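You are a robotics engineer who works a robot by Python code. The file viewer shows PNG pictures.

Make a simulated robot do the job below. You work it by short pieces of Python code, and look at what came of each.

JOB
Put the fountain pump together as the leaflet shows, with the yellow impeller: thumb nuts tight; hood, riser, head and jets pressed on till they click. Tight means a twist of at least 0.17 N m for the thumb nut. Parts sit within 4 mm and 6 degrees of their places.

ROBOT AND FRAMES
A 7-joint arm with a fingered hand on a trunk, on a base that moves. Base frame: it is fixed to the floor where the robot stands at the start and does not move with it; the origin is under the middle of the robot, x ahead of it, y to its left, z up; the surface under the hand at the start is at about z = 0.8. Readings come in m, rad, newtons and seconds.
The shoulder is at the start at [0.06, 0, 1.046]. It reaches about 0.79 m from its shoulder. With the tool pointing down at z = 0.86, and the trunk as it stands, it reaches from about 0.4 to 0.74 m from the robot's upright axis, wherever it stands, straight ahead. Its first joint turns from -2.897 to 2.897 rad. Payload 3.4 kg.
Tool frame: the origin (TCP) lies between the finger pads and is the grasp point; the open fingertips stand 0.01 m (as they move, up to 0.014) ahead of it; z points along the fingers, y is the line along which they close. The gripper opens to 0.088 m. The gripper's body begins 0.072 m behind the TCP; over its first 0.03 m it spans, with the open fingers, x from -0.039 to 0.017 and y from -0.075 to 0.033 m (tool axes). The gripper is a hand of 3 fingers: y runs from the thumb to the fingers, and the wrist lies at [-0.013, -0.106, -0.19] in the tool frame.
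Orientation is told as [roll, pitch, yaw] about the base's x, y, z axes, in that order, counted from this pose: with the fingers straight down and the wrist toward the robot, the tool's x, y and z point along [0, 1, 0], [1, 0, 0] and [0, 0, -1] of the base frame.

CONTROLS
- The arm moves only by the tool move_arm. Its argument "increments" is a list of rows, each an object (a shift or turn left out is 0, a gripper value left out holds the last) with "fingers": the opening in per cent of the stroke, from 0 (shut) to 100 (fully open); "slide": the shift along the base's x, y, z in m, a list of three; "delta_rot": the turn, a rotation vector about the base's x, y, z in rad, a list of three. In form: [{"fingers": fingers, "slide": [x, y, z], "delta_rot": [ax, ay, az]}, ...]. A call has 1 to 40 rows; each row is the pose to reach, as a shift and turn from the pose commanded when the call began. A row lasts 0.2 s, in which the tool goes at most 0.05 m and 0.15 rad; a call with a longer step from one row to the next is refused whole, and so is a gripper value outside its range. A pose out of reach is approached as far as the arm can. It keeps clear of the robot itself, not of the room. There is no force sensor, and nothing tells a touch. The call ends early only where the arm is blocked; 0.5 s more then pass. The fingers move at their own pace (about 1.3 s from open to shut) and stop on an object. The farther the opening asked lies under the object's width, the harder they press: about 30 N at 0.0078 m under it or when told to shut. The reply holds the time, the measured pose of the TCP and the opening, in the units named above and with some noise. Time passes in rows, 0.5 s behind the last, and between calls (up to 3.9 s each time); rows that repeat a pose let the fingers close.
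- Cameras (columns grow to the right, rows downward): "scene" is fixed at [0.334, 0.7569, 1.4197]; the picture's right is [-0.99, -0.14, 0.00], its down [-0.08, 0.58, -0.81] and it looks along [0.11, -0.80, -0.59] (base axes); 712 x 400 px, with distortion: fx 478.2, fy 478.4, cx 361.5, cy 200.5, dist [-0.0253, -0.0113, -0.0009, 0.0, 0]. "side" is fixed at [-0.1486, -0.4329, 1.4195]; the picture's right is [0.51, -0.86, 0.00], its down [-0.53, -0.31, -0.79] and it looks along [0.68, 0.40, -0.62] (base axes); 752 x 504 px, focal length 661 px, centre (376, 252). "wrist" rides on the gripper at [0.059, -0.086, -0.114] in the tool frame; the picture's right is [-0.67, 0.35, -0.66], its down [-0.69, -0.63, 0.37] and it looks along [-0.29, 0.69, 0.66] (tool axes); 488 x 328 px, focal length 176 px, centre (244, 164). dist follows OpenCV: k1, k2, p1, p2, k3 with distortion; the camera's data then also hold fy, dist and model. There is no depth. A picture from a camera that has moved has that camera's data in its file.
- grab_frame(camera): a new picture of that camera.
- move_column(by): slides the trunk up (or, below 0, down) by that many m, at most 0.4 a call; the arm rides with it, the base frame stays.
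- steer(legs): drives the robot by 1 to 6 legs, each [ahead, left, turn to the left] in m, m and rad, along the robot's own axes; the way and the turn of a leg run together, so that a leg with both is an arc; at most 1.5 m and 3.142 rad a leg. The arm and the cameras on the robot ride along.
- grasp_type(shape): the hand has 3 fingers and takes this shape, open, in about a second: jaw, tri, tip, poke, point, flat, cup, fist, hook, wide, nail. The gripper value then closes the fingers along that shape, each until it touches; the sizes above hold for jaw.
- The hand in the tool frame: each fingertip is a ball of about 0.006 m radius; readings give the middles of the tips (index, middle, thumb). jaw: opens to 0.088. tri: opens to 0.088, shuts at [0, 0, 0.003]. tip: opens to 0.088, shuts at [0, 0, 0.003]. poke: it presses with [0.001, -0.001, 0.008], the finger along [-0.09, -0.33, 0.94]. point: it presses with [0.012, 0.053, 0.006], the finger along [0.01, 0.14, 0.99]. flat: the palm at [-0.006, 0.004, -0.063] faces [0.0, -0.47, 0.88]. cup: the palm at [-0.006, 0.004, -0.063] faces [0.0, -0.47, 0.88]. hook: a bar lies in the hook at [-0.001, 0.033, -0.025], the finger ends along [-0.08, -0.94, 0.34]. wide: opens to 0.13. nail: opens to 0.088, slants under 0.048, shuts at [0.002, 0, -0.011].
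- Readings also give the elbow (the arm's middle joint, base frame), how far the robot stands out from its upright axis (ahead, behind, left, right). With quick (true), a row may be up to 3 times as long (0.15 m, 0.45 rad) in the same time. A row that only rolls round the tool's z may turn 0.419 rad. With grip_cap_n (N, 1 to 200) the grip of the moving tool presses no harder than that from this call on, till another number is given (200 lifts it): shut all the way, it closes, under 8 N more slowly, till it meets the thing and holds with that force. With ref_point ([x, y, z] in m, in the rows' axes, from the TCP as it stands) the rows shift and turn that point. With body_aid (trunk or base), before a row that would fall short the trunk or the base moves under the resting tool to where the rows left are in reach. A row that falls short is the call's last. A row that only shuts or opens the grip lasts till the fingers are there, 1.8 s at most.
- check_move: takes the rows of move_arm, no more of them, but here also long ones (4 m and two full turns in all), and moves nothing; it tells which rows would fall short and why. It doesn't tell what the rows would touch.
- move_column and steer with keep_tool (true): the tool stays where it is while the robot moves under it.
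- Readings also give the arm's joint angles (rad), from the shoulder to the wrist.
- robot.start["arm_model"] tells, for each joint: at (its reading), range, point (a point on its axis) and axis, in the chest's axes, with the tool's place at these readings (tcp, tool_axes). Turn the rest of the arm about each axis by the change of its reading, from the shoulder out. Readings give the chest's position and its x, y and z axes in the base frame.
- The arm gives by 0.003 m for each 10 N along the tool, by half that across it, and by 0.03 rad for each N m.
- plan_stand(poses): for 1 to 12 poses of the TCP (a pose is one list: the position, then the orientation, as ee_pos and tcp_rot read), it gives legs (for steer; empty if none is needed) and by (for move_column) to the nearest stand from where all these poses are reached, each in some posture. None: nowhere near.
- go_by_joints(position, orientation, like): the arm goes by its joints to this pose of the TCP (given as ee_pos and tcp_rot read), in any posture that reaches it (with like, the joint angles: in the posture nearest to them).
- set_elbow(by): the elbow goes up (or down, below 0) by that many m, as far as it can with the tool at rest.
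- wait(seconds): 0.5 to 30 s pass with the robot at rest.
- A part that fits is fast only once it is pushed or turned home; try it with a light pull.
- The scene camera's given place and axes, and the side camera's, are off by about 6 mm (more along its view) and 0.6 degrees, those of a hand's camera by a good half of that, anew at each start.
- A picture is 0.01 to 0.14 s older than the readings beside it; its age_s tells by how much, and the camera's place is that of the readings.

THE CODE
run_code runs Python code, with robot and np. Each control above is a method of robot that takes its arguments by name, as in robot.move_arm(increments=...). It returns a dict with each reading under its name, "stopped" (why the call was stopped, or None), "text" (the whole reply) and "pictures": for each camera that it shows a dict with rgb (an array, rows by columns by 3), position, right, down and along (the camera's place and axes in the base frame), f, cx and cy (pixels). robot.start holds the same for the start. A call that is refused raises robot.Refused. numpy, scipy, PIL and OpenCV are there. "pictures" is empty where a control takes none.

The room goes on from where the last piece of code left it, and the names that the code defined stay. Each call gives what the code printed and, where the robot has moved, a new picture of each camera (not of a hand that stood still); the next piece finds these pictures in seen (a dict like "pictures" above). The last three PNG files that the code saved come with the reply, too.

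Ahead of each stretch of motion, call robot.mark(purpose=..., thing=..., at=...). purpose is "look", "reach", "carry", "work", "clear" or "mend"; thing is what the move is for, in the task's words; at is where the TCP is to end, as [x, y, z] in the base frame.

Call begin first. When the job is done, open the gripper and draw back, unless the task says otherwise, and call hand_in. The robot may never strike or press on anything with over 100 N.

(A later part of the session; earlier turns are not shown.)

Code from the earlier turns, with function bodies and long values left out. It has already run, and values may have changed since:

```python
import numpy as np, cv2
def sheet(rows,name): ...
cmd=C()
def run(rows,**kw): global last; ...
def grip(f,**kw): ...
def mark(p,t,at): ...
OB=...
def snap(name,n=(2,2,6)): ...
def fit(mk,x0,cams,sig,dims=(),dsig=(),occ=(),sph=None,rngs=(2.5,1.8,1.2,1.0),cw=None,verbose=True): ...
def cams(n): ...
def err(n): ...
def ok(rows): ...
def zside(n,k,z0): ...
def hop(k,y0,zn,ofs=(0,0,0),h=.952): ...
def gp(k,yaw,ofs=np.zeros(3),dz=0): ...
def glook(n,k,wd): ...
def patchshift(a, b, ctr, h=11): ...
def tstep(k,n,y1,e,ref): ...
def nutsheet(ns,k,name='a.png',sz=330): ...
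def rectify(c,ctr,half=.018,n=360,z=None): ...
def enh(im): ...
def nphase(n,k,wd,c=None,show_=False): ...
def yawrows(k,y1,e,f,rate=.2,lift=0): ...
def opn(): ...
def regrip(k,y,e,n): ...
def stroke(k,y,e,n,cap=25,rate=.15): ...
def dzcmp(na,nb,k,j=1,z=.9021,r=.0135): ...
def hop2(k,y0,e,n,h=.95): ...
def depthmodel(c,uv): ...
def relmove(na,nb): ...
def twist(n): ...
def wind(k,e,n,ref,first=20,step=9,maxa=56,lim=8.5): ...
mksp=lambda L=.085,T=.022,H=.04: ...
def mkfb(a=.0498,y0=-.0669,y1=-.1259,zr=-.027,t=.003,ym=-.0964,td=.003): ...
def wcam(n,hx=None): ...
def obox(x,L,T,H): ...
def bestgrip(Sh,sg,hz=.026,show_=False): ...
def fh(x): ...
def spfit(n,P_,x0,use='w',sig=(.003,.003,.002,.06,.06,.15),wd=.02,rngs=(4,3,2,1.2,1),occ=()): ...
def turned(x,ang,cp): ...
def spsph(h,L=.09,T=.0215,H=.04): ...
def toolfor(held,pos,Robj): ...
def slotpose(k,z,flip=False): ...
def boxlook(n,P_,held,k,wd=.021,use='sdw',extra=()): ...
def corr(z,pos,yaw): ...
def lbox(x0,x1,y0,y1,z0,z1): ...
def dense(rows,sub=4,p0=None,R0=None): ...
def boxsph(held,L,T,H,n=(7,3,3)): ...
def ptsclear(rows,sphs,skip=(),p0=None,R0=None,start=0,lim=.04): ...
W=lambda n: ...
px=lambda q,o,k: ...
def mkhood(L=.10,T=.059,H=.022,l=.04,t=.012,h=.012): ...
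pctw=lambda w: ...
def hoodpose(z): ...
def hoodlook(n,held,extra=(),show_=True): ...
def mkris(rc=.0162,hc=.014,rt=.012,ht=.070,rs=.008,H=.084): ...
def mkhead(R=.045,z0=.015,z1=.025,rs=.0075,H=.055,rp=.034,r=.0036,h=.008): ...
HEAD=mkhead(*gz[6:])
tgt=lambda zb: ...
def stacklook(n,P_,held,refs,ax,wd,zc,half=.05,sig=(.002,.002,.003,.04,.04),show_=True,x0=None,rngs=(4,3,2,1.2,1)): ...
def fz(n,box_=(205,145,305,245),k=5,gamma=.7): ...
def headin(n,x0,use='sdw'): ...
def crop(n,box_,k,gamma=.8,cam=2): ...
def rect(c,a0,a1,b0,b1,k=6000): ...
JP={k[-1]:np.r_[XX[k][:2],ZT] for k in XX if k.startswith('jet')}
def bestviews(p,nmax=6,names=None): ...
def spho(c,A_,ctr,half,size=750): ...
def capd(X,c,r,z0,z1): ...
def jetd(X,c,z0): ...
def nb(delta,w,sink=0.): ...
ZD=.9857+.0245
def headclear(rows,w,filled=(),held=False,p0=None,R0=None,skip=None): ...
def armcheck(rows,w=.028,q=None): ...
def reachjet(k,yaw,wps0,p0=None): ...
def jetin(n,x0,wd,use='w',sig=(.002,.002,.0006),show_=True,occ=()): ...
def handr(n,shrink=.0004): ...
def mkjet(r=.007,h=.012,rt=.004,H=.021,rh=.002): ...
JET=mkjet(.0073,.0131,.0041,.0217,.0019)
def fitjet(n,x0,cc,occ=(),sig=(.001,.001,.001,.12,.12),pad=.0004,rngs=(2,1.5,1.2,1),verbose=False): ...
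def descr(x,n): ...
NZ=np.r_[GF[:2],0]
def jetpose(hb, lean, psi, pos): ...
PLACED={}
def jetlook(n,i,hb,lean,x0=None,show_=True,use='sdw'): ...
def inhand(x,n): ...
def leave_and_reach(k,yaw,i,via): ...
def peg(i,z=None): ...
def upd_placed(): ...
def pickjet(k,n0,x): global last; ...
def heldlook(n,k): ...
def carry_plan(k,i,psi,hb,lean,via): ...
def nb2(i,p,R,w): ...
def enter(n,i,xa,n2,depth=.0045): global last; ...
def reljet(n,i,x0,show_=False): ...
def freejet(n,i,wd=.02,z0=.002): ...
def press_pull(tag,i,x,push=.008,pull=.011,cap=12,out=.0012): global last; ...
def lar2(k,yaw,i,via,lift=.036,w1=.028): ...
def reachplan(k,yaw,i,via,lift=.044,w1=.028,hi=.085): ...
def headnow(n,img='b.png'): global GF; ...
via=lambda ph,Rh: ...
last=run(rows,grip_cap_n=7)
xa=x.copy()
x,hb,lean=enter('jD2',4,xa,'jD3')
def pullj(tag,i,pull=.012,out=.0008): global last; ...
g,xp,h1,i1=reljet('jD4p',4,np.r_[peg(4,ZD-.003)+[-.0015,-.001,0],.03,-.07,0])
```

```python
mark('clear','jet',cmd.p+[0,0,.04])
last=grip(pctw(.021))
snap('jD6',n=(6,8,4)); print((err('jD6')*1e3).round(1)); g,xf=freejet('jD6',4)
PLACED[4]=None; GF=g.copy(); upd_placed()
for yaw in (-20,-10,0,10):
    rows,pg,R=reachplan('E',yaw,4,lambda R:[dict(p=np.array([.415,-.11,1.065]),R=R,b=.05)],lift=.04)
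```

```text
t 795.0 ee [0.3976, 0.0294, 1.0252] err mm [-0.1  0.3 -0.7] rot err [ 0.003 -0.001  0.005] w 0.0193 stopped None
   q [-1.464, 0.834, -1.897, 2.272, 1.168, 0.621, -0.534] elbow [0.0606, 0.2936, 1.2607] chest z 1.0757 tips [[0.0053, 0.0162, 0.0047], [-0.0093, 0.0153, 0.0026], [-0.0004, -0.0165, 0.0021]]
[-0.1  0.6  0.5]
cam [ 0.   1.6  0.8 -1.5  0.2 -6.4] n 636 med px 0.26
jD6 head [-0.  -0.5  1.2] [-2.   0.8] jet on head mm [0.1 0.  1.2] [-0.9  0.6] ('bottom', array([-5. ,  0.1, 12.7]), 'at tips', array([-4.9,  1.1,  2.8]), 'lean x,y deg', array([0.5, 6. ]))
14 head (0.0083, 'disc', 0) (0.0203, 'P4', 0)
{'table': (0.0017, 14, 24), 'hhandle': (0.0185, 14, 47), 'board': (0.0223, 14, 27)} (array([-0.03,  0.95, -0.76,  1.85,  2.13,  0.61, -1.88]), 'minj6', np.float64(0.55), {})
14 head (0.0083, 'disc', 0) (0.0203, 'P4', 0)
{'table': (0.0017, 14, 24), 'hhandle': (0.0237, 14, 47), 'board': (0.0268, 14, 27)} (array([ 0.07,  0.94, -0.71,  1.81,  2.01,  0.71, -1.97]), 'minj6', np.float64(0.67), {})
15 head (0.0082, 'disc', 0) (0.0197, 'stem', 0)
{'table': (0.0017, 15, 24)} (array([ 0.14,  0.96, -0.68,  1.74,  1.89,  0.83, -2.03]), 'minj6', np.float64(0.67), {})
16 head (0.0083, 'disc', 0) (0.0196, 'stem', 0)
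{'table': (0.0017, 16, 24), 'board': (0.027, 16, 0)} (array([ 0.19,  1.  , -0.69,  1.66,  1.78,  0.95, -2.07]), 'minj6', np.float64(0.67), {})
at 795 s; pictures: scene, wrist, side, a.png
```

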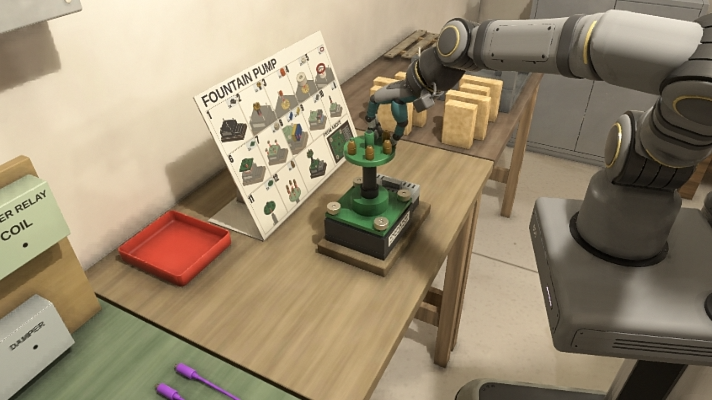

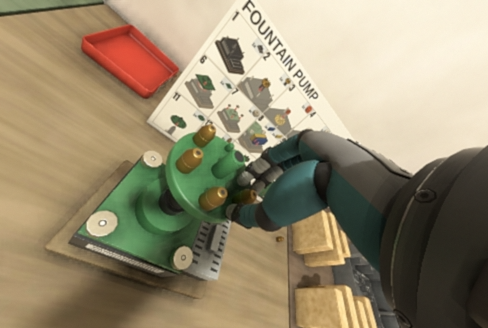

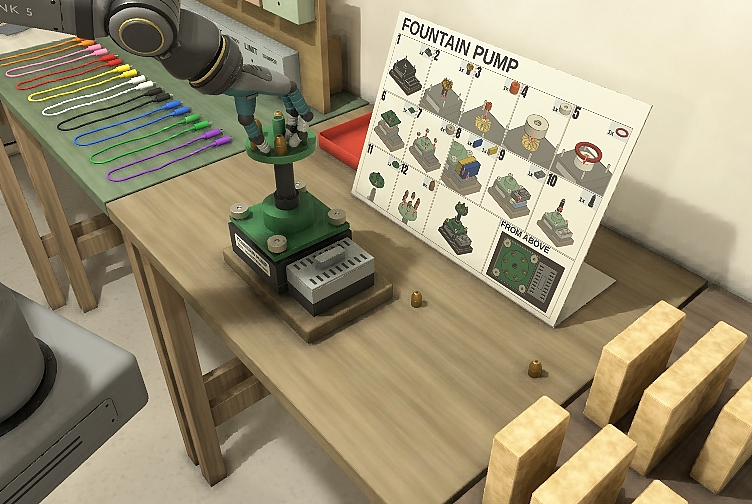

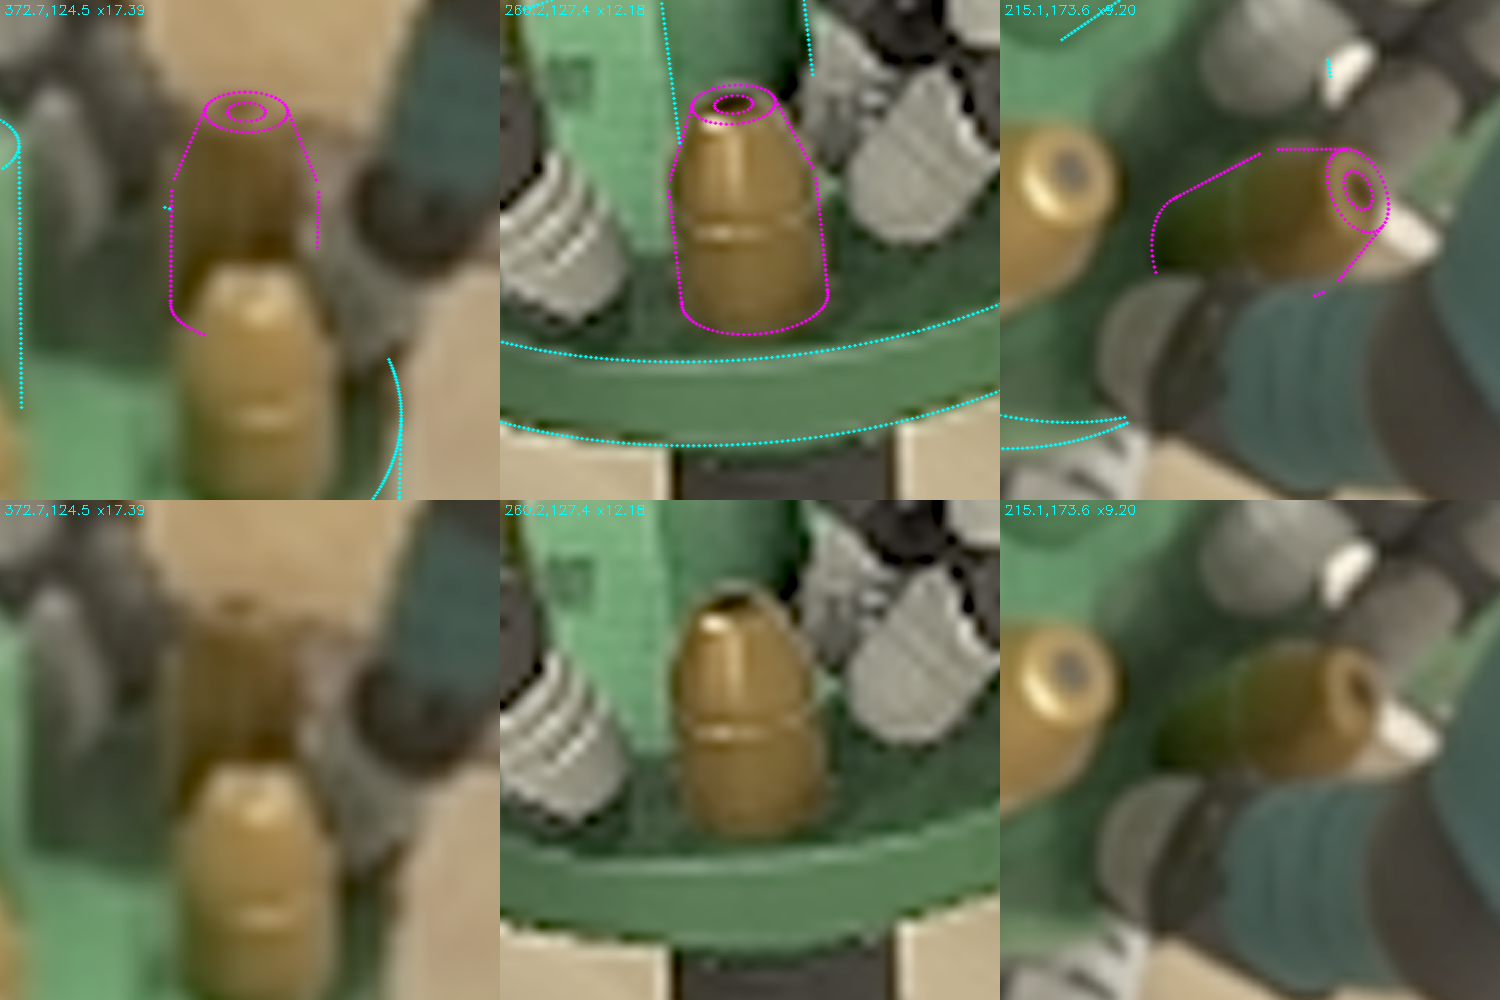

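```python
rows,pg,R=reachplan('E',0,4,lambda R:[dict(p=np.array([.415,-.11,1.065]),R=R,b=.05)],lift=.04)
assert ok(rows+[(pg,R,None)])
mark('reach','jet',pg)
last=run(rows)
x=jetin('jE0',JP['E'],.028)
headnow('jE0')
```

```text
15 head (0.0082, 'disc', 0) (0.0197, 'stem', 0)
{'table': (0.0017, 15, 24)} (array([ 0.14,  0.96, -0.68,  1.74,  1.89,  0.83, -2.03]), 'minj6', np.float64(0.67), {})
t 798.6 ee [0.4465, -0.1448, 0.8362] err mm [ 0.9 -1.6 -1.1] rot err [ 0.001 -0.001  0.001] w 0.0257 stopped None
   q [0.08, 0.934, -0.77, 1.756, 1.85, 0.866, -1.958] elbow [0.2295, 0.0691, 1.2128] chest z 1.076 tips [[0.0054, 0.0205, 0.0037], [-0.0094, 0.0201, 0.0034], [-0.0003, -0.0205, 0.0028]]
err [ 1.3 -0.8 -1.4]
fit [ 0.4465 -0.1446  0.8011] tilt [-0.  0. -0.] dims [] sd mm [0.46 0.29 0.56] [0. 0. 0.] n [46]
in tool [-0.7 -3.1 34.7] prior [-1.5 -3.8 34.6]
head [ 0.5 -0.5  1.2] [ -2.1   0.1 -21.9]
2 [ 0.1 -0.1  1.8] [-2.4  0.7]
3 [ 0.2 -0.1  1.5] [-1.7  0.8]
1 [-0.2 -0.2  1.3] [-2.2  0.3]
4 [0.4 0.2 1.7] [-2.3  0.8]
at 799 s; pictures: scene, wrist, side, a.png, b.png
```

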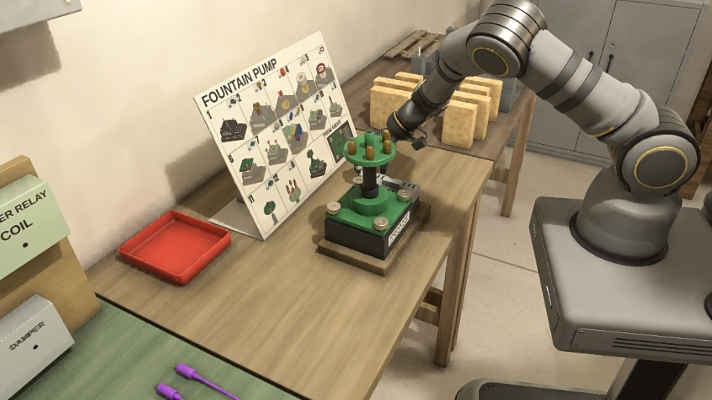

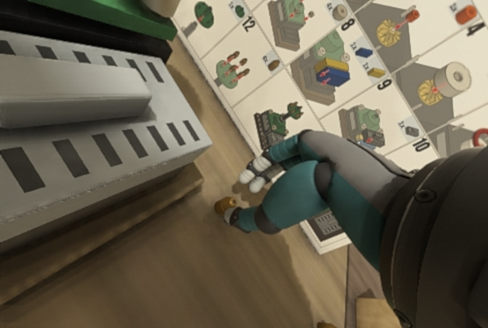

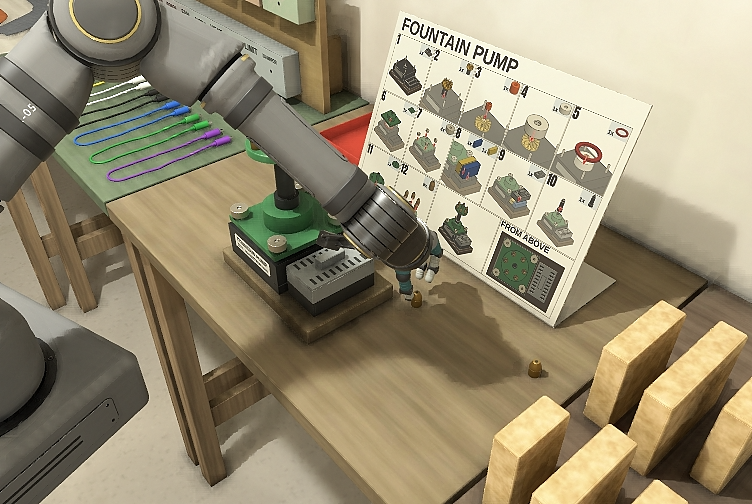

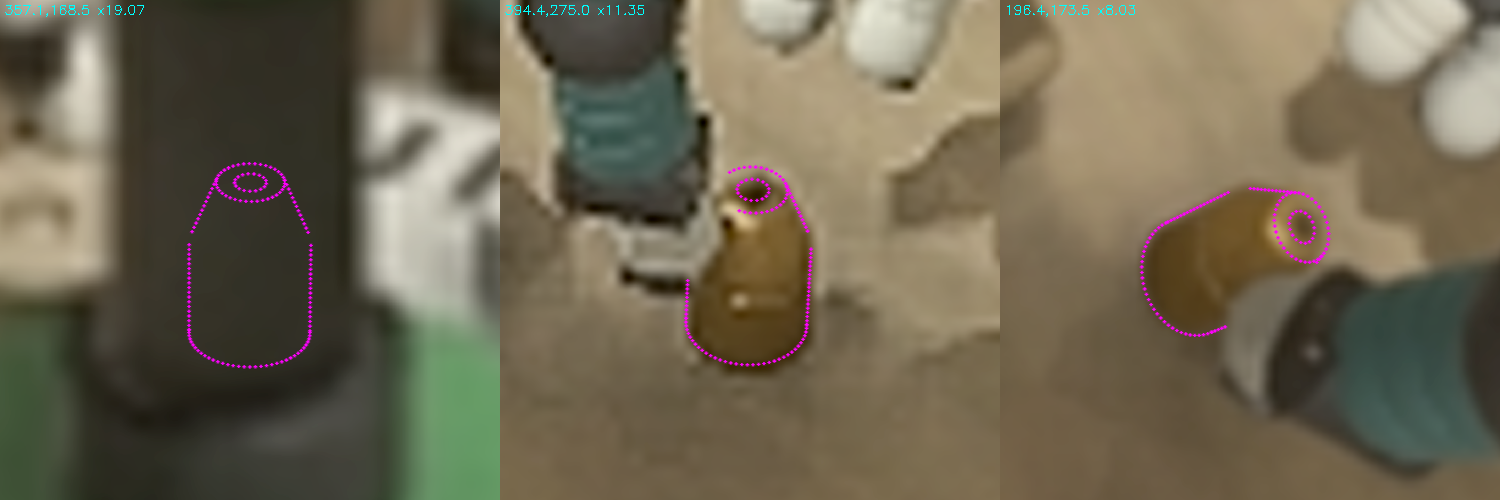

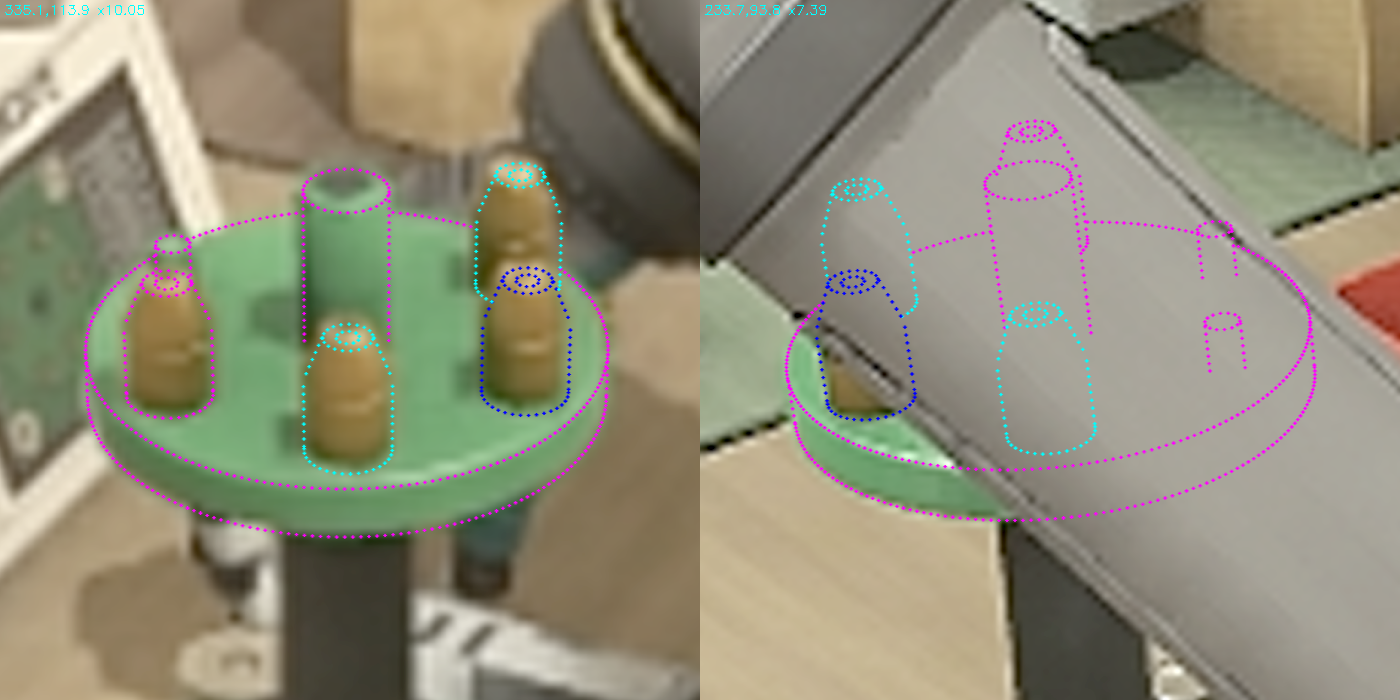

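```python
GF=(.7*g+.3*GF); upd_placed()
HB0=np.array([-.0022,-.0008,.0118])
pickjet('E','jE0',x)
x=heldlook('jE1','E')
hb,lean=inhand(x,'jE1')
for psi in range(-70,31,8):
    ph,Rh=jetpose(hb,lean,psi,peg(5,ZD+.0005))
    print(psi,[nb2(5,ph,Rh,w_) for w_ in (.009,.021)])
```

```text
t 799.7 ee [0.4441, -0.1434, 0.8132] err mm [-0.6 -1.3 -1.1] rot err [ 0.001 -0.001  0.001] w 0.0212 stopped None
   q [0.105, 0.988, -0.733, 1.744, 1.913, 0.86, -2.016] elbow [0.2344, 0.0641, 1.2005] chest z 1.076 tips [[0.0052, 0.0163, 0.0029], [-0.0087, 0.0163, 0.0035], [0.0002, -0.0172, 0.0032]]
TCP height 0.0121
t 801.0 ee [0.4439, -0.1435, 0.8134] err mm [-0.8 -1.4 -0.9] rot err [ 0.001 -0.001 -0.001] w 0.0081 stopped None
   q [0.105, 0.988, -0.733, 1.745, 1.913, 0.86, -2.016] elbow [0.2344, 0.0641, 1.2005] chest z 1.076 tips [[0.0049, 0.01, 0.0027], [-0.0098, 0.0132, 0.0043], [0.001, -0.0087, 0.002]]
tips circle [-4.5  2.2] 12.2
('bottom', array([-3.3,  1.4, 12.5]), 'at tips', array([-3.3,  2.4,  2.8]), 'lean x,y deg', array([0.2, 5.8]))
-70 [{'stem': -6.5, 'P4': 15.1, 'P0': 19.4}, {'stem': -7.4, 'P4': 14.9, 'P0': 20.2}]
-62 [{'stem': -4.9, 'P4': 12.3, 'P0': 19.6}, {'stem': -6.5, 'P4': 11.6, 'P0': 22.7}]
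-54 [{'stem': -2.0, 'P4': 9.5, 'P0': 18.2}, {'stem': -2.8, 'P4': 8.2, 'P0': 20.7}]
-46 [{'stem': 1.4, 'P4': 6.8, 'P0': 17.0}, {'stem': 0.9, 'P4': 4.8, 'P0': 18.6}]
-38 [{'stem': 4.8, 'P4': 4.4, 'P0': 16.0}, {'stem': 4.4, 'P4': 1.7, 'P0': 16.5}]
-30 [{'stem': 7.6, 'P4': 2.4, 'P0': 15.2}, {'stem': 7.9, 'P4': -0.9, 'P0': 14.6}]
-22 [{'stem': 10.6, 'P4': 1.0, 'P0': 13.8}, {'stem': 11.5, 'P4': -3.0, 'P0': 13.0}]
-14 [{'stem': 13.5, 'P4': 0.5, 'P0': 12.1}, {'stem': 14.3, 'P4': -3.8, 'P0': 11.5}]
-6 [{'stem': 15.6, 'P4': 0.9, 'P0': 10.4}, {'stem': 16.8, 'P4': -2.7, 'P0': 9.7}]
2 [{'stem': 14.5, 'P4': 2.1, 'P0': 9.1}, {'stem': 17.3, 'P4': -0.5, 'P0': 8.4}]
10 [{'stem': 13.2, 'P4': 3.9, 'P0': 8.5}, {'stem': 15.2, 'P4': 2.2, 'P0': 7.3}]
18 [{'stem': 12.0, 'P4': 6.3, 'P0': 8.6}, {'stem': 13.1, 'P4': 5.4, 'P0': 6.9}]
26 [{'stem': 11.0, 'P4': 8.9, 'P0': 9.3}, {'stem': 11.0, 'P4': 8.5, 'P0': 7.3}]
at 801 s; pictures: scene, wrist, side, a.png
```

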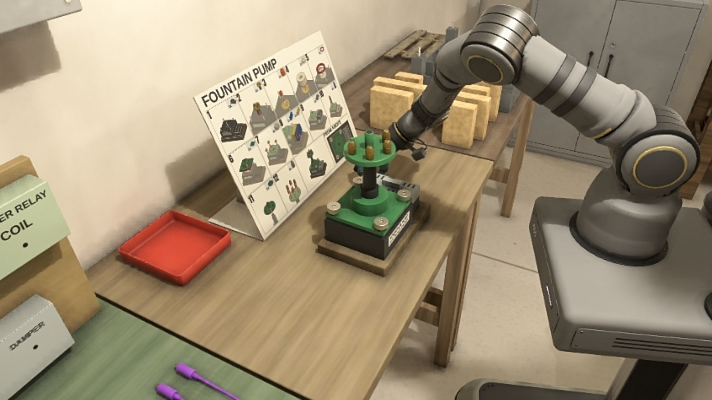

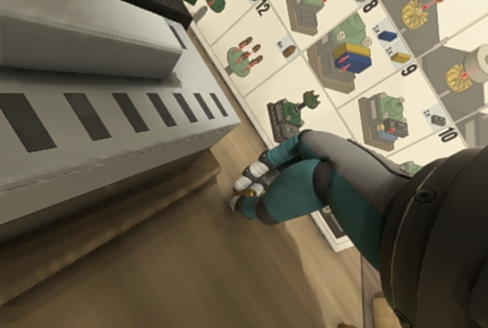

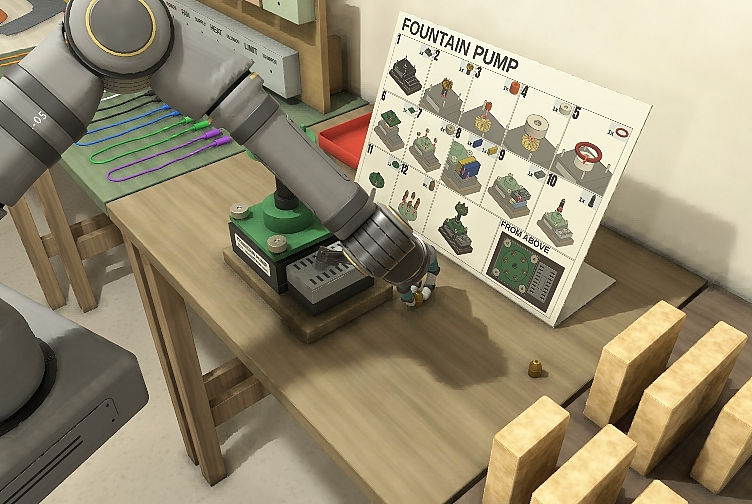

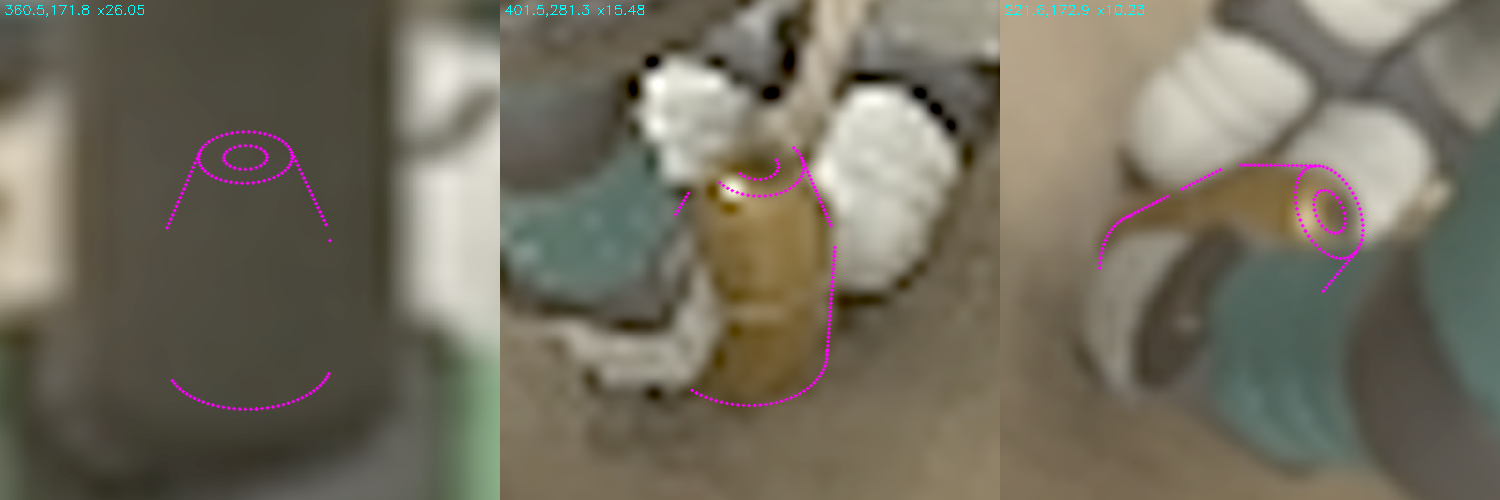

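```python
hb=np.array([-.0035,.0008,.0123]); lean=np.radians([0,5.5])
sv=dict(PLACED)
for i,other in ((5,0),(0,5)):
    PLACED[other]=None; upd_placed(); print('peg',i,'both filled')
    for psi in list(range(-70,-29,4))+list(range(10,41,6)):
        ph,Rh=jetpose(hb,lean,psi,peg(i,ZD+.001))
        print(psi,[nb2(i,ph,Rh,w_) for w_ in (.009,.019)])
    PLACED.pop(other)
print(PLACED.keys())
```

```text
peg 5 both filled
-70 [{'stem': -5.8, 'P4': 15.6, 'P0': 15.0}, {'stem': -6.8, 'P4': 15.4, 'P0': 15.5}]
-66 [{'stem': -5.3, 'P4': 14.2, 'P0': 15.8}, {'stem': -6.8, 'P4': 13.8, 'P0': 16.7}]
-62 [{'stem': -4.5, 'P4': 12.8, 'P0': 15.4}, {'stem': -6.0, 'P4': 12.2, 'P0': 17.8}]
-58 [{'stem': -3.3, 'P4': 11.5, 'P0': 14.7}, {'stem': -4.6, 'P4': 10.5, 'P0': 17.0}]
-54 [{'stem': -1.9, 'P4': 10.1, 'P0': 13.9}, {'stem': -2.8, 'P4': 8.9, 'P0': 15.9}]
-50 [{'stem': -0.4, 'P4': 8.8, 'P0': 13.2}, {'stem': -1.0, 'P4': 7.3, 'P0': 14.9}]
-46 [{'stem': 1.2, 'P4': 7.5, 'P0': 12.6}, {'stem': 0.8, 'P4': 5.7, 'P0': 13.8}]
-42 [{'stem': 2.9, 'P4': 6.3, 'P0': 12.0}, {'stem': 2.4, 'P4': 4.3, 'P0': 12.8}]
-38 [{'stem': 4.6, 'P4': 5.2, 'P0': 11.4}, {'stem': 4.1, 'P4': 2.8, 'P0': 11.8}]
-34 [{'stem': 5.9, 'P4': 4.2, 'P0': 10.9}, {'stem': 5.8, 'P4': 1.6, 'P0': 10.9}]
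-30 [{'stem': 7.3, 'P4': 3.3, 'P0': 10.2}, {'stem': 7.4, 'P4': 0.4, 'P0': 9.9}]
10 [{'stem': 13.1, 'P4': 4.2, 'P0': 1.4}, {'stem': 14.8, 'P4': 2.6, 'P0': -0.7}]
16 [{'stem': 12.1, 'P4': 5.8, 'P0': 1.1}, {'stem': 13.2, 'P4': 4.7, 'P0': -1.3}]
22 [{'stem': 11.2, 'P4': 7.6, 'P0': 1.5}, {'stem': 11.7, 'P4': 7.0, 'P0': -1.0}]
28 [{'stem': 10.3, 'P4': 9.5, 'P0': 2.6}, {'stem': 10.3, 'P4': 9.2, 'P0': -0.1}]
34 [{'stem': 8.9, 'P4': 11.5, 'P0': 4.2}, {'stem': 8.9, 'P4': 11.0, 'P0': 1.4}]
40 [{'stem': 6.7, 'P4': 13.1, 'P0': 3.7}, {'stem': 7.2, 'P4': 12.6, 'P0': 0.8}]
peg 0 both filled
-70 [{'stem': 14.0, 'P5': 14.0, 'P1': 0.7}, {'stem': 13.9, 'P5': 13.9, 'P1': -2.4}]
-66 [{'stem': 12.5, 'P5': 14.5, 'P1': 1.0}, {'stem': 12.2, 'P5': 14.8, 'P1': -2.0}]
-62 [{'stem': 11.0, 'P5': 15.0, 'P1': 1.4}, {'stem': 10.5, 'P5': 15.8, 'P1': -1.3}]
-58 [{'stem': 9.2, 'P5': 15.6, 'P1': 2.0}, {'stem': 8.8, 'P5': 16.7, 'P1': -0.3}]
-54 [{'stem': 7.4, 'P5': 16.2, 'P1': 2.8}, {'stem': 7.1, 'P5': 17.7, 'P1': 0.8}]
-50 [{'stem': 5.7, 'P5': 16.8, 'P1': 3.8}, {'stem': 5.1, 'P5': 18.7, 'P1': 2.1}]
-46 [{'stem': 3.9, 'P5': 17.5, 'P1': 4.8}, {'stem': 3.2, 'P5': 19.6, 'P1': 3.6}]
-42 [{'stem': 2.2, 'P5': 18.1, 'P1': 6.0}, {'stem': 1.2, 'P5': 20.6, 'P1': 5.1}]
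-38 [{'stem': 0.5, 'P5': 18.8, 'P1': 7.2}, {'stem': -0.7, 'P5': 21.5, 'P1': 6.7}]
-34 [{'stem': -1.1, 'P5': 19.5, 'P1': 8.5}, {'stem': -2.6, 'P5': 22.5, 'P1': 8.2}]
-30 [{'stem': -2.5, 'P5': 20.1, 'P1': 9.9}, {'stem': -4.4, 'P5': 21.4, 'P1': 9.6}]
10 [{'stem': -0.1, 'P5': 8.5, 'P1': 13.3}, {'stem': -0.8, 'P5': 7.0, 'P1': 14.9}]
16 [{'stem': 2.3, 'P5': 6.6, 'P1': 12.3}, {'stem': 2.0, 'P5': 4.6, 'P1': 13.3}]
22 [{'stem': 4.9, 'P5': 4.8, 'P1': 11.4}, {'stem': 4.5, 'P5': 2.4, 'P1': 11.8}]
28 [{'stem': 7.1, 'P5': 3.3, 'P1': 10.5}, {'stem': 7.0, 'P5': 0.5, 'P1': 10.4}]
34 [{'stem': 9.2, 'P5': 2.0, 'P1': 9.1}, {'stem': 9.5, 'P5': -1.1, 'P1': 9.1}]
40 [{'stem': 11.3, 'P5': 1.2, 'P1': 7.7}, {'stem': 12.0, 'P5': -2.1, 'P1': 7.5}]
dict_keys([2, 3, 1, 4])
at 801 s; pictures: none, as the robot has not moved
```

```python
p0=cmd.p.copy()
via=lambda ph,Rh:[dict(p=p0+[0,0,.15],b=.07),dict(p=ph+[.005,-.07,.045],R=Rh,b=.04)]
rows,pf=carry_plan('E',5,-38,hb,lean,via); assert ok(rows)
print([headclear(rows[:k],.009,filled=list(PLACED),held=True,skip=5) for k in (6,8,10,12)])
print(np.array([r[0] for r in rows]).round(3))
```

```text
15 head (0.0062, 'stem', 14) seated [{'stem': 4.1, 'P4': 5.1, 'P0': 15.2}, {'stem': 3.6, 'P4': 2.4, 'P0': 15.8}]
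{'table': (0.0198, 1, 24), 'board': (0.0249, 1, 0)} (array([-1.31,  0.85, -1.76,  2.12,  1.02,  0.61, -0.24]), 'minj6', np.float64(0.57), {})
[(0.08, 'disc', 3), (0.0788, 'disc', 7), (0.0661, 'disc', 9), (0.0281, 'stem', 11)]
[[ 0.445 -0.142  0.825]
 [ 0.445 -0.142  0.847]
 [ 0.445 -0.142  0.879]
 [ 0.445 -0.141  0.92 ]
 [ 0.444 -0.134  0.961]
 [ 0.442 -0.118  0.997]
 [ 0.44  -0.101  1.02 ]
 [ 0.438 -0.084  1.043]
 [ 0.436 -0.067  1.066]
 [ 0.433 -0.04   1.078]
 [ 0.431 -0.013  1.072]
 [ 0.43   0.006  1.066]
 [ 0.429  0.015  1.057]
 [ 0.429  0.016  1.046]
 [ 0.429  0.016  1.04 ]]
at 801 s; pictures: scene, wrist, side
```

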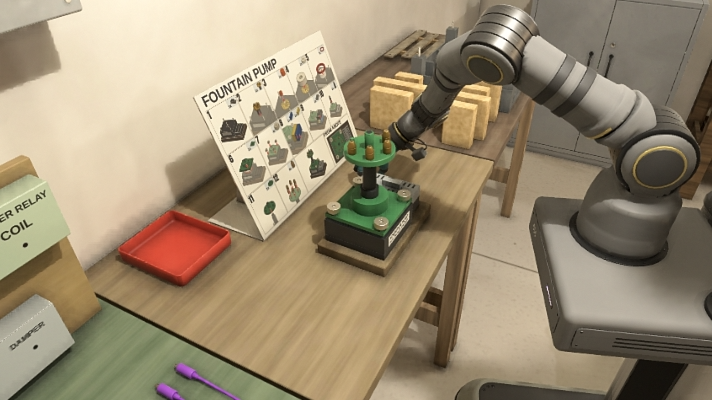

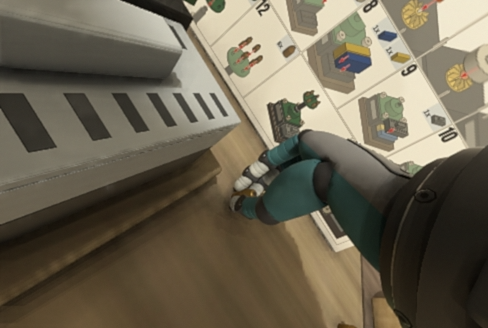

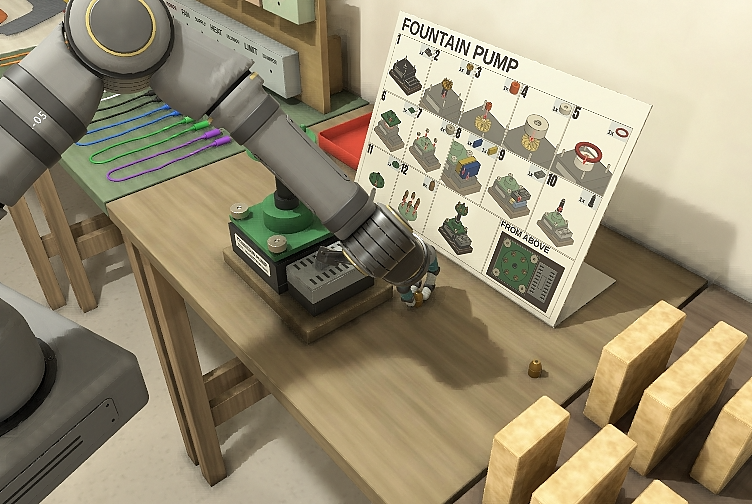

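```python
mark('carry','jet',pf)
last=run(rows,grip_cap_n=7); OB.pop('jetE')
x=jetlook('jE2',5,hb,lean,use='dw')
s,d,w=cams('jE2'); oj=[(JET,v) for v in PLACED.values()]
g=fit(HEAD,GF,[s,d],[.002,.002,.001,.03,.03,.01],occ=[(JET,x)]+oj,sph=handr('jE2',-.001),rngs=(2.5,1.5,1.2,1),verbose=False)
print('head',((g[:3]-[.4230,.0454,.9858])*1e3).round(1),np.degrees(g[3:6]).round(1),'was',((GF[:3]-[.4230,.0454,.9858])*1e3).round(1),np.degrees(GF[3:6]).round(1))
```

```text
t 804.6 ee [0.4278, 0.0148, 1.039] err mm [-1.2 -1.3 -0.5] rot err [-0.002  0.007  0.001] w 0.0054 stopped None
   q [-1.295, 0.857, -1.791, 2.087, 1.0, 0.661, -0.23] elbow [0.0921, 0.2852, 1.252] chest z 1.0756 tips [[0.0053, 0.0064, 0.0029], [-0.0083, 0.0113, 0.0034], [-0.001, -0.0085, 0.0039]]
err [ 0.3 -0.9  0.1]
cam [-0.4  0.5 -1.2 -0.6 -7.1 -4.4] n 736 med px 0.28
sd off mm [ 0.4 -1.2 14.6] tilt [-2.7 -0.8] ('bottom', array([-4.1,  1.3, 12.6]), 'at tips', array([-3.9,  1.8,  2.7]), 'lean x,y deg', array([1.4, 3. ]))
dw off mm [-0.2 -1.7 15.1] tilt [-2.6 -1.2] ('bottom', array([-4.9,  1.2, 12.1]), 'at tips', array([-4.7,  1.7,  2.7]), 'lean x,y deg', array([1.1, 2.8]))
sw off mm [-0.3 -1.  14.9] tilt [0.1 2.2] ('bottom', array([-4.4,  0.6, 12.2]), 'at tips', array([-4.2,  1.8,  2.8]), 'lean x,y deg', array([1. , 7.1]))
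dw off mm [-0.2 -1.7 15.1] tilt [-2.6 -1.2] ('bottom', array([-4.9,  1.2, 12.1]), 'at tips', array([-4.7,  1.7,  2.7]), 'lean x,y deg', array([1.1, 2.8]))
head [ 0.3 -0.4  1.1] [ -2.    0.6 -22. ] was [ 0.1 -0.5  1.2] [ -2.    0.6 -22. ]
at 805 s; pictures: scene, wrist, side, a.png
```

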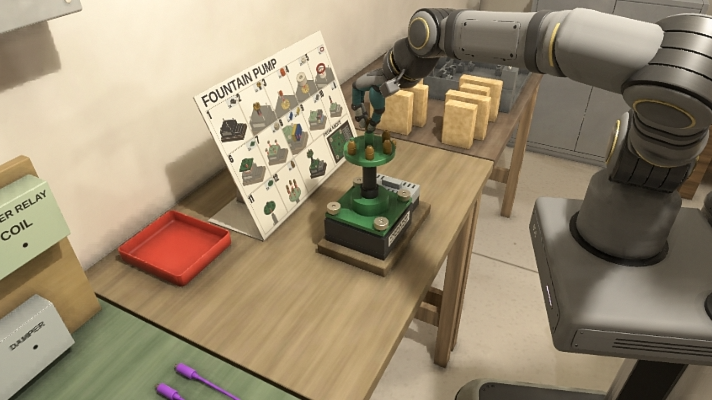

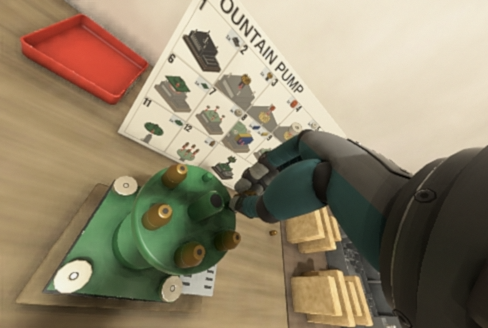

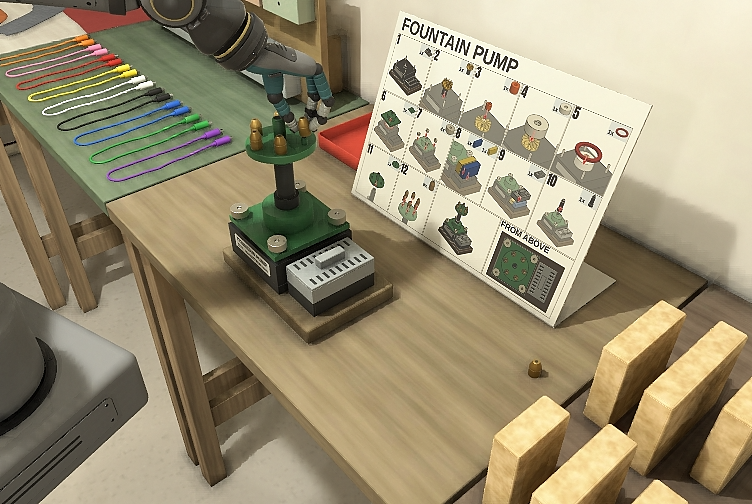

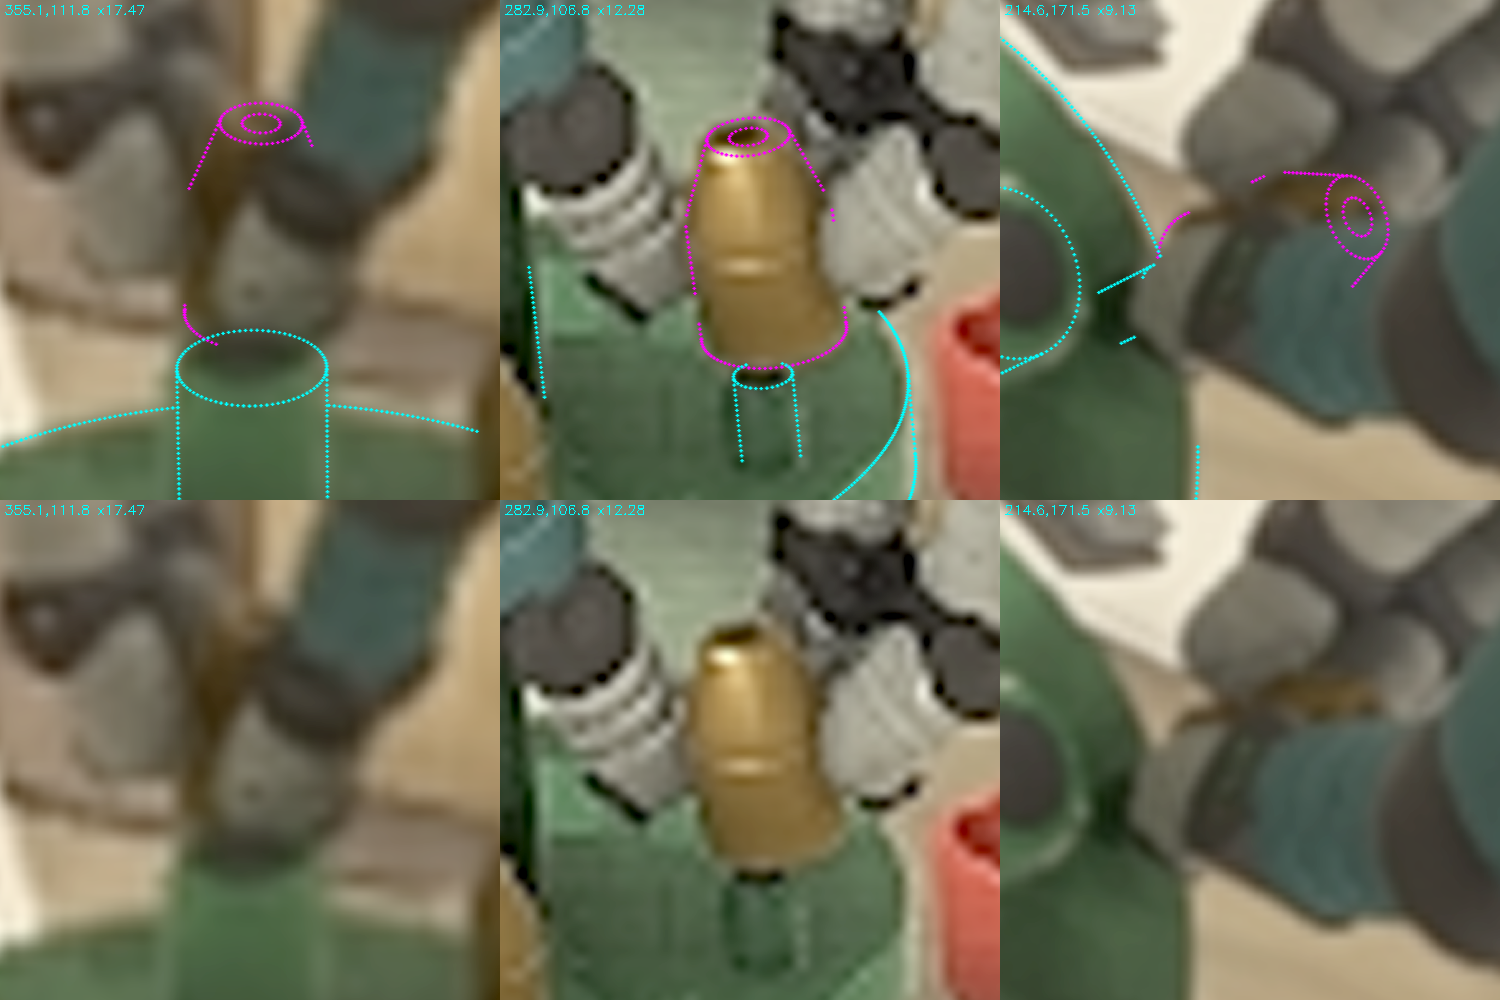

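```python
xa=x.copy(); xa[:3]=peg(5)+[.0000,-.0011,.0149]; xa[3:5]=np.radians([-.9,-.9])
GF=(g+GF)/2; upd_placed()
x,hb,lean=enter('jE2',5,xa,'jE3')
```

```text
move [ 0.4  1.4 -2.7] turn [0.9 0.9 0. ] [{'stem': 2.7, 'P4': 5.8, 'P0': 13.9}, {'stem': 2.3, 'P4': 3.3, 'P0': 14.4}]
t 806.0 ee [0.4289, 0.0161, 1.0301] err mm [-0.4 -1.4  0.3] rot err [ 0.002 -0.     0.002] w 0.0054 stopped None
   q [-1.278, 0.864, -1.766, 2.091, 1.03, 0.668, -0.244] elbow [0.0989, 0.2868, 1.2525] chest z 1.0756 tips [[0.0053, 0.0064, 0.0029], [-0.0083, 0.0113, 0.0034], [-0.001, -0.0085, 0.0039]]
err [ 0.5 -1.3  0.6]
cam [-1.4  0.5 -1.8  0.5 -7.4 -3.2] n 749 med px 0.3
sd off mm [0.8 0.2 5.4] tilt [1.  0.5] ('bottom', array([-3.9,  1.1, 12.6]), 'at tips', array([-3.9,  2. ,  2.7]), 'lean x,y deg', array([-0.3,  5.2]))
dw off mm [-0.1 -0.5  6. ] tilt [ 1.3 -1.7] ('bottom', array([-5. ,  0.9, 12. ]), 'at tips', array([-5.3,  1.5,  2.7]), 'lean x,y deg', array([-1.7,  3.7]))
sw off mm [-0.1 -0.4  5.5] tilt [ 1.1 -1.8] ('bottom', array([-4.9,  0.8, 12.4]), 'at tips', array([-5.2,  1.4,  2.7]), 'lean x,y deg', array([-1.6,  3.5]))
sdw off mm [-0.1 -0.5  5.8] tilt [ 1.1 -1. ] ('bottom', array([-5. ,  0.9, 12.1]), 'at tips', array([-5.2,  1.6,  2.7]), 'lean x,y deg', array([-1.3,  4.1]))
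at 806 s; pictures: scene, wrist, side, a.png
```

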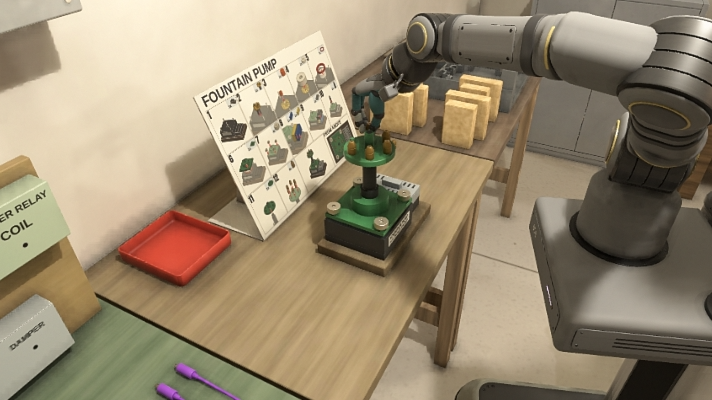

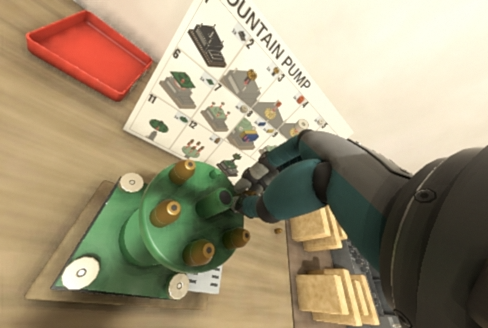

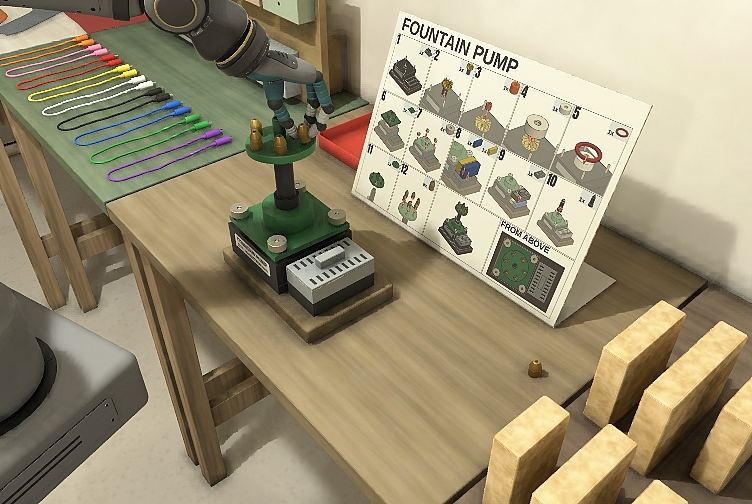

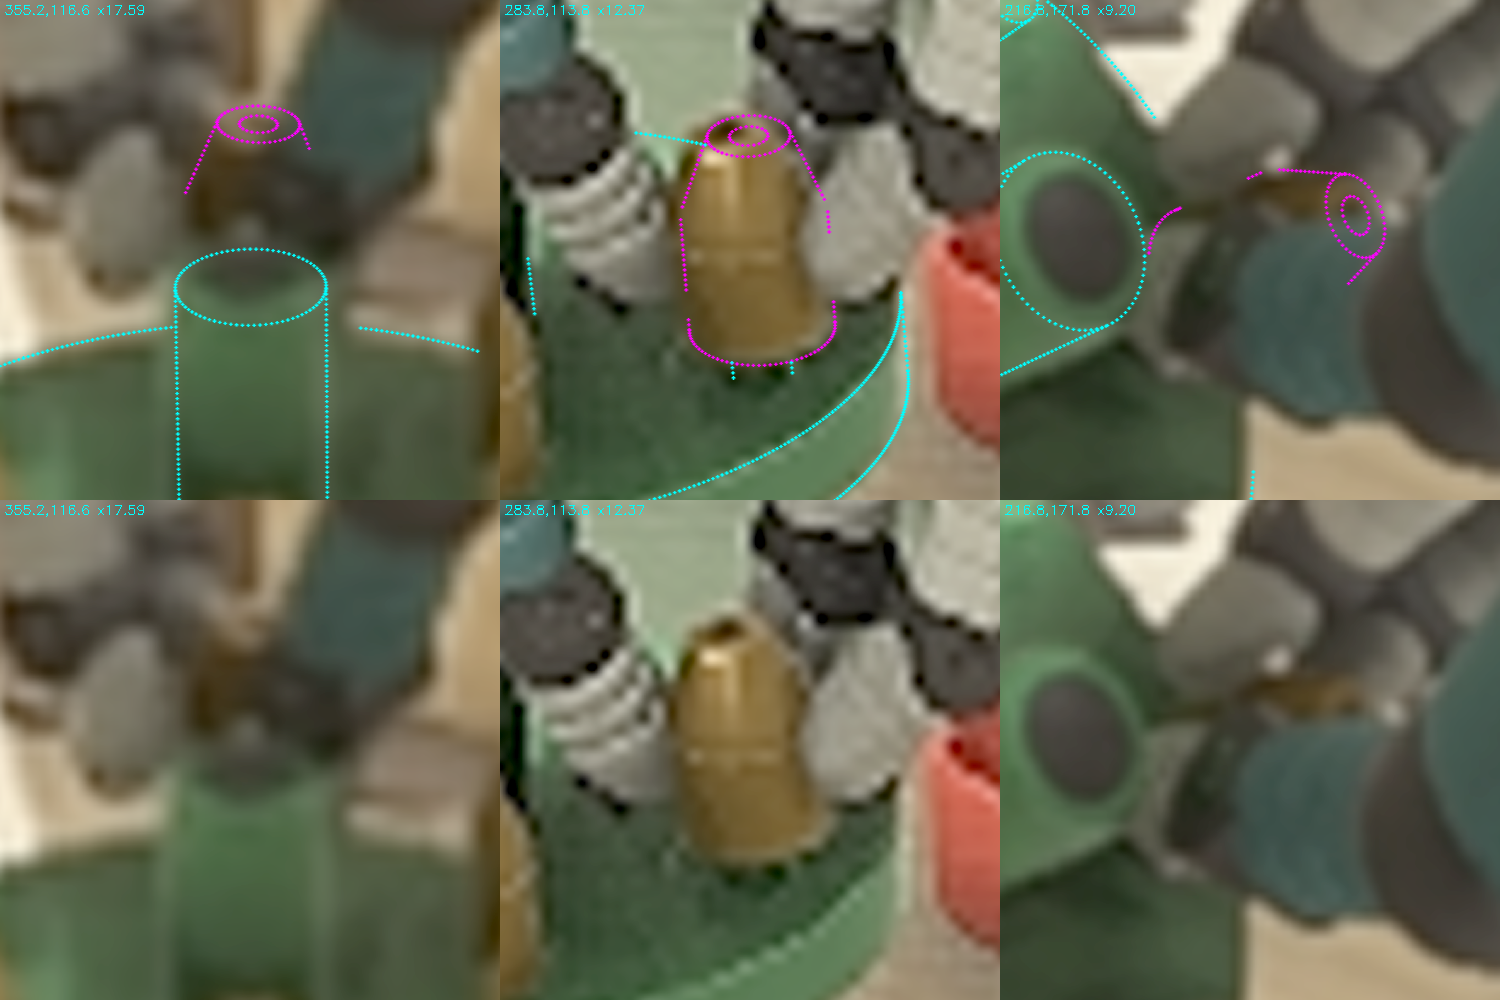

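```python
def pressj(tag,i,x,push=.0075,cap=12,out=.0012):
    global last
    pj=cmd.p.copy(); gap=(x[:3]-peg(i))[2]; rad=(peg(i)-NZ)*[1,1,0]; rad/=np.linalg.norm(rad)
    lat=-.5*(x[:3]-peg(i))*[1,1,0]; tot=gap+push
    mark('work','jet',pj+[0,0,-gap])
    last=run([(pj+lat+rad*out*np.clip((tot*f_-gap)/push*1.5,0,1)+[0,0,-tot*f_],cmd.R,None) for f_ in (.22,.44,.66,.86,1)],grip_cap_n=cap)
    snap(tag,n=(5,6,2)); tl=np.cross([0,0,1],rad)*.06
    g,xp,h1,i1=reljet(tag,i,np.r_[peg(i,ZD-.002)+rad*.0015,tl[:2],0]); sheet([i1],'a.png'); return g,xp,h1
g,xp,h1=pressj('jE4p',5,x,push=.0075,out=.0013)
```

```text
t 807.5 ee [0.4301, 0.0154, 1.0196] err mm [ 0.5 -1.1  3.1] rot err [-0.001 -0.002  0.   ] w 0.0068 stopped None
   q [-1.262, 0.857, -1.728, 2.105, 1.052, 0.63, -0.26] elbow [0.1019, 0.2851, 1.2493] chest z 1.0764 tips [[0.0049, 0.0049, 0.002], [-0.0099, 0.0119, 0.0027], [-0.0001, -0.0059, 0.0022]]
jE4p err z 3.3 head [ 0.  -0.4  0.8] [2.6 1.3] jet on head mm [-0.2  0.7  0.9] in tool z 9.6
at 808 s; pictures: scene, wrist, side, a.png
```

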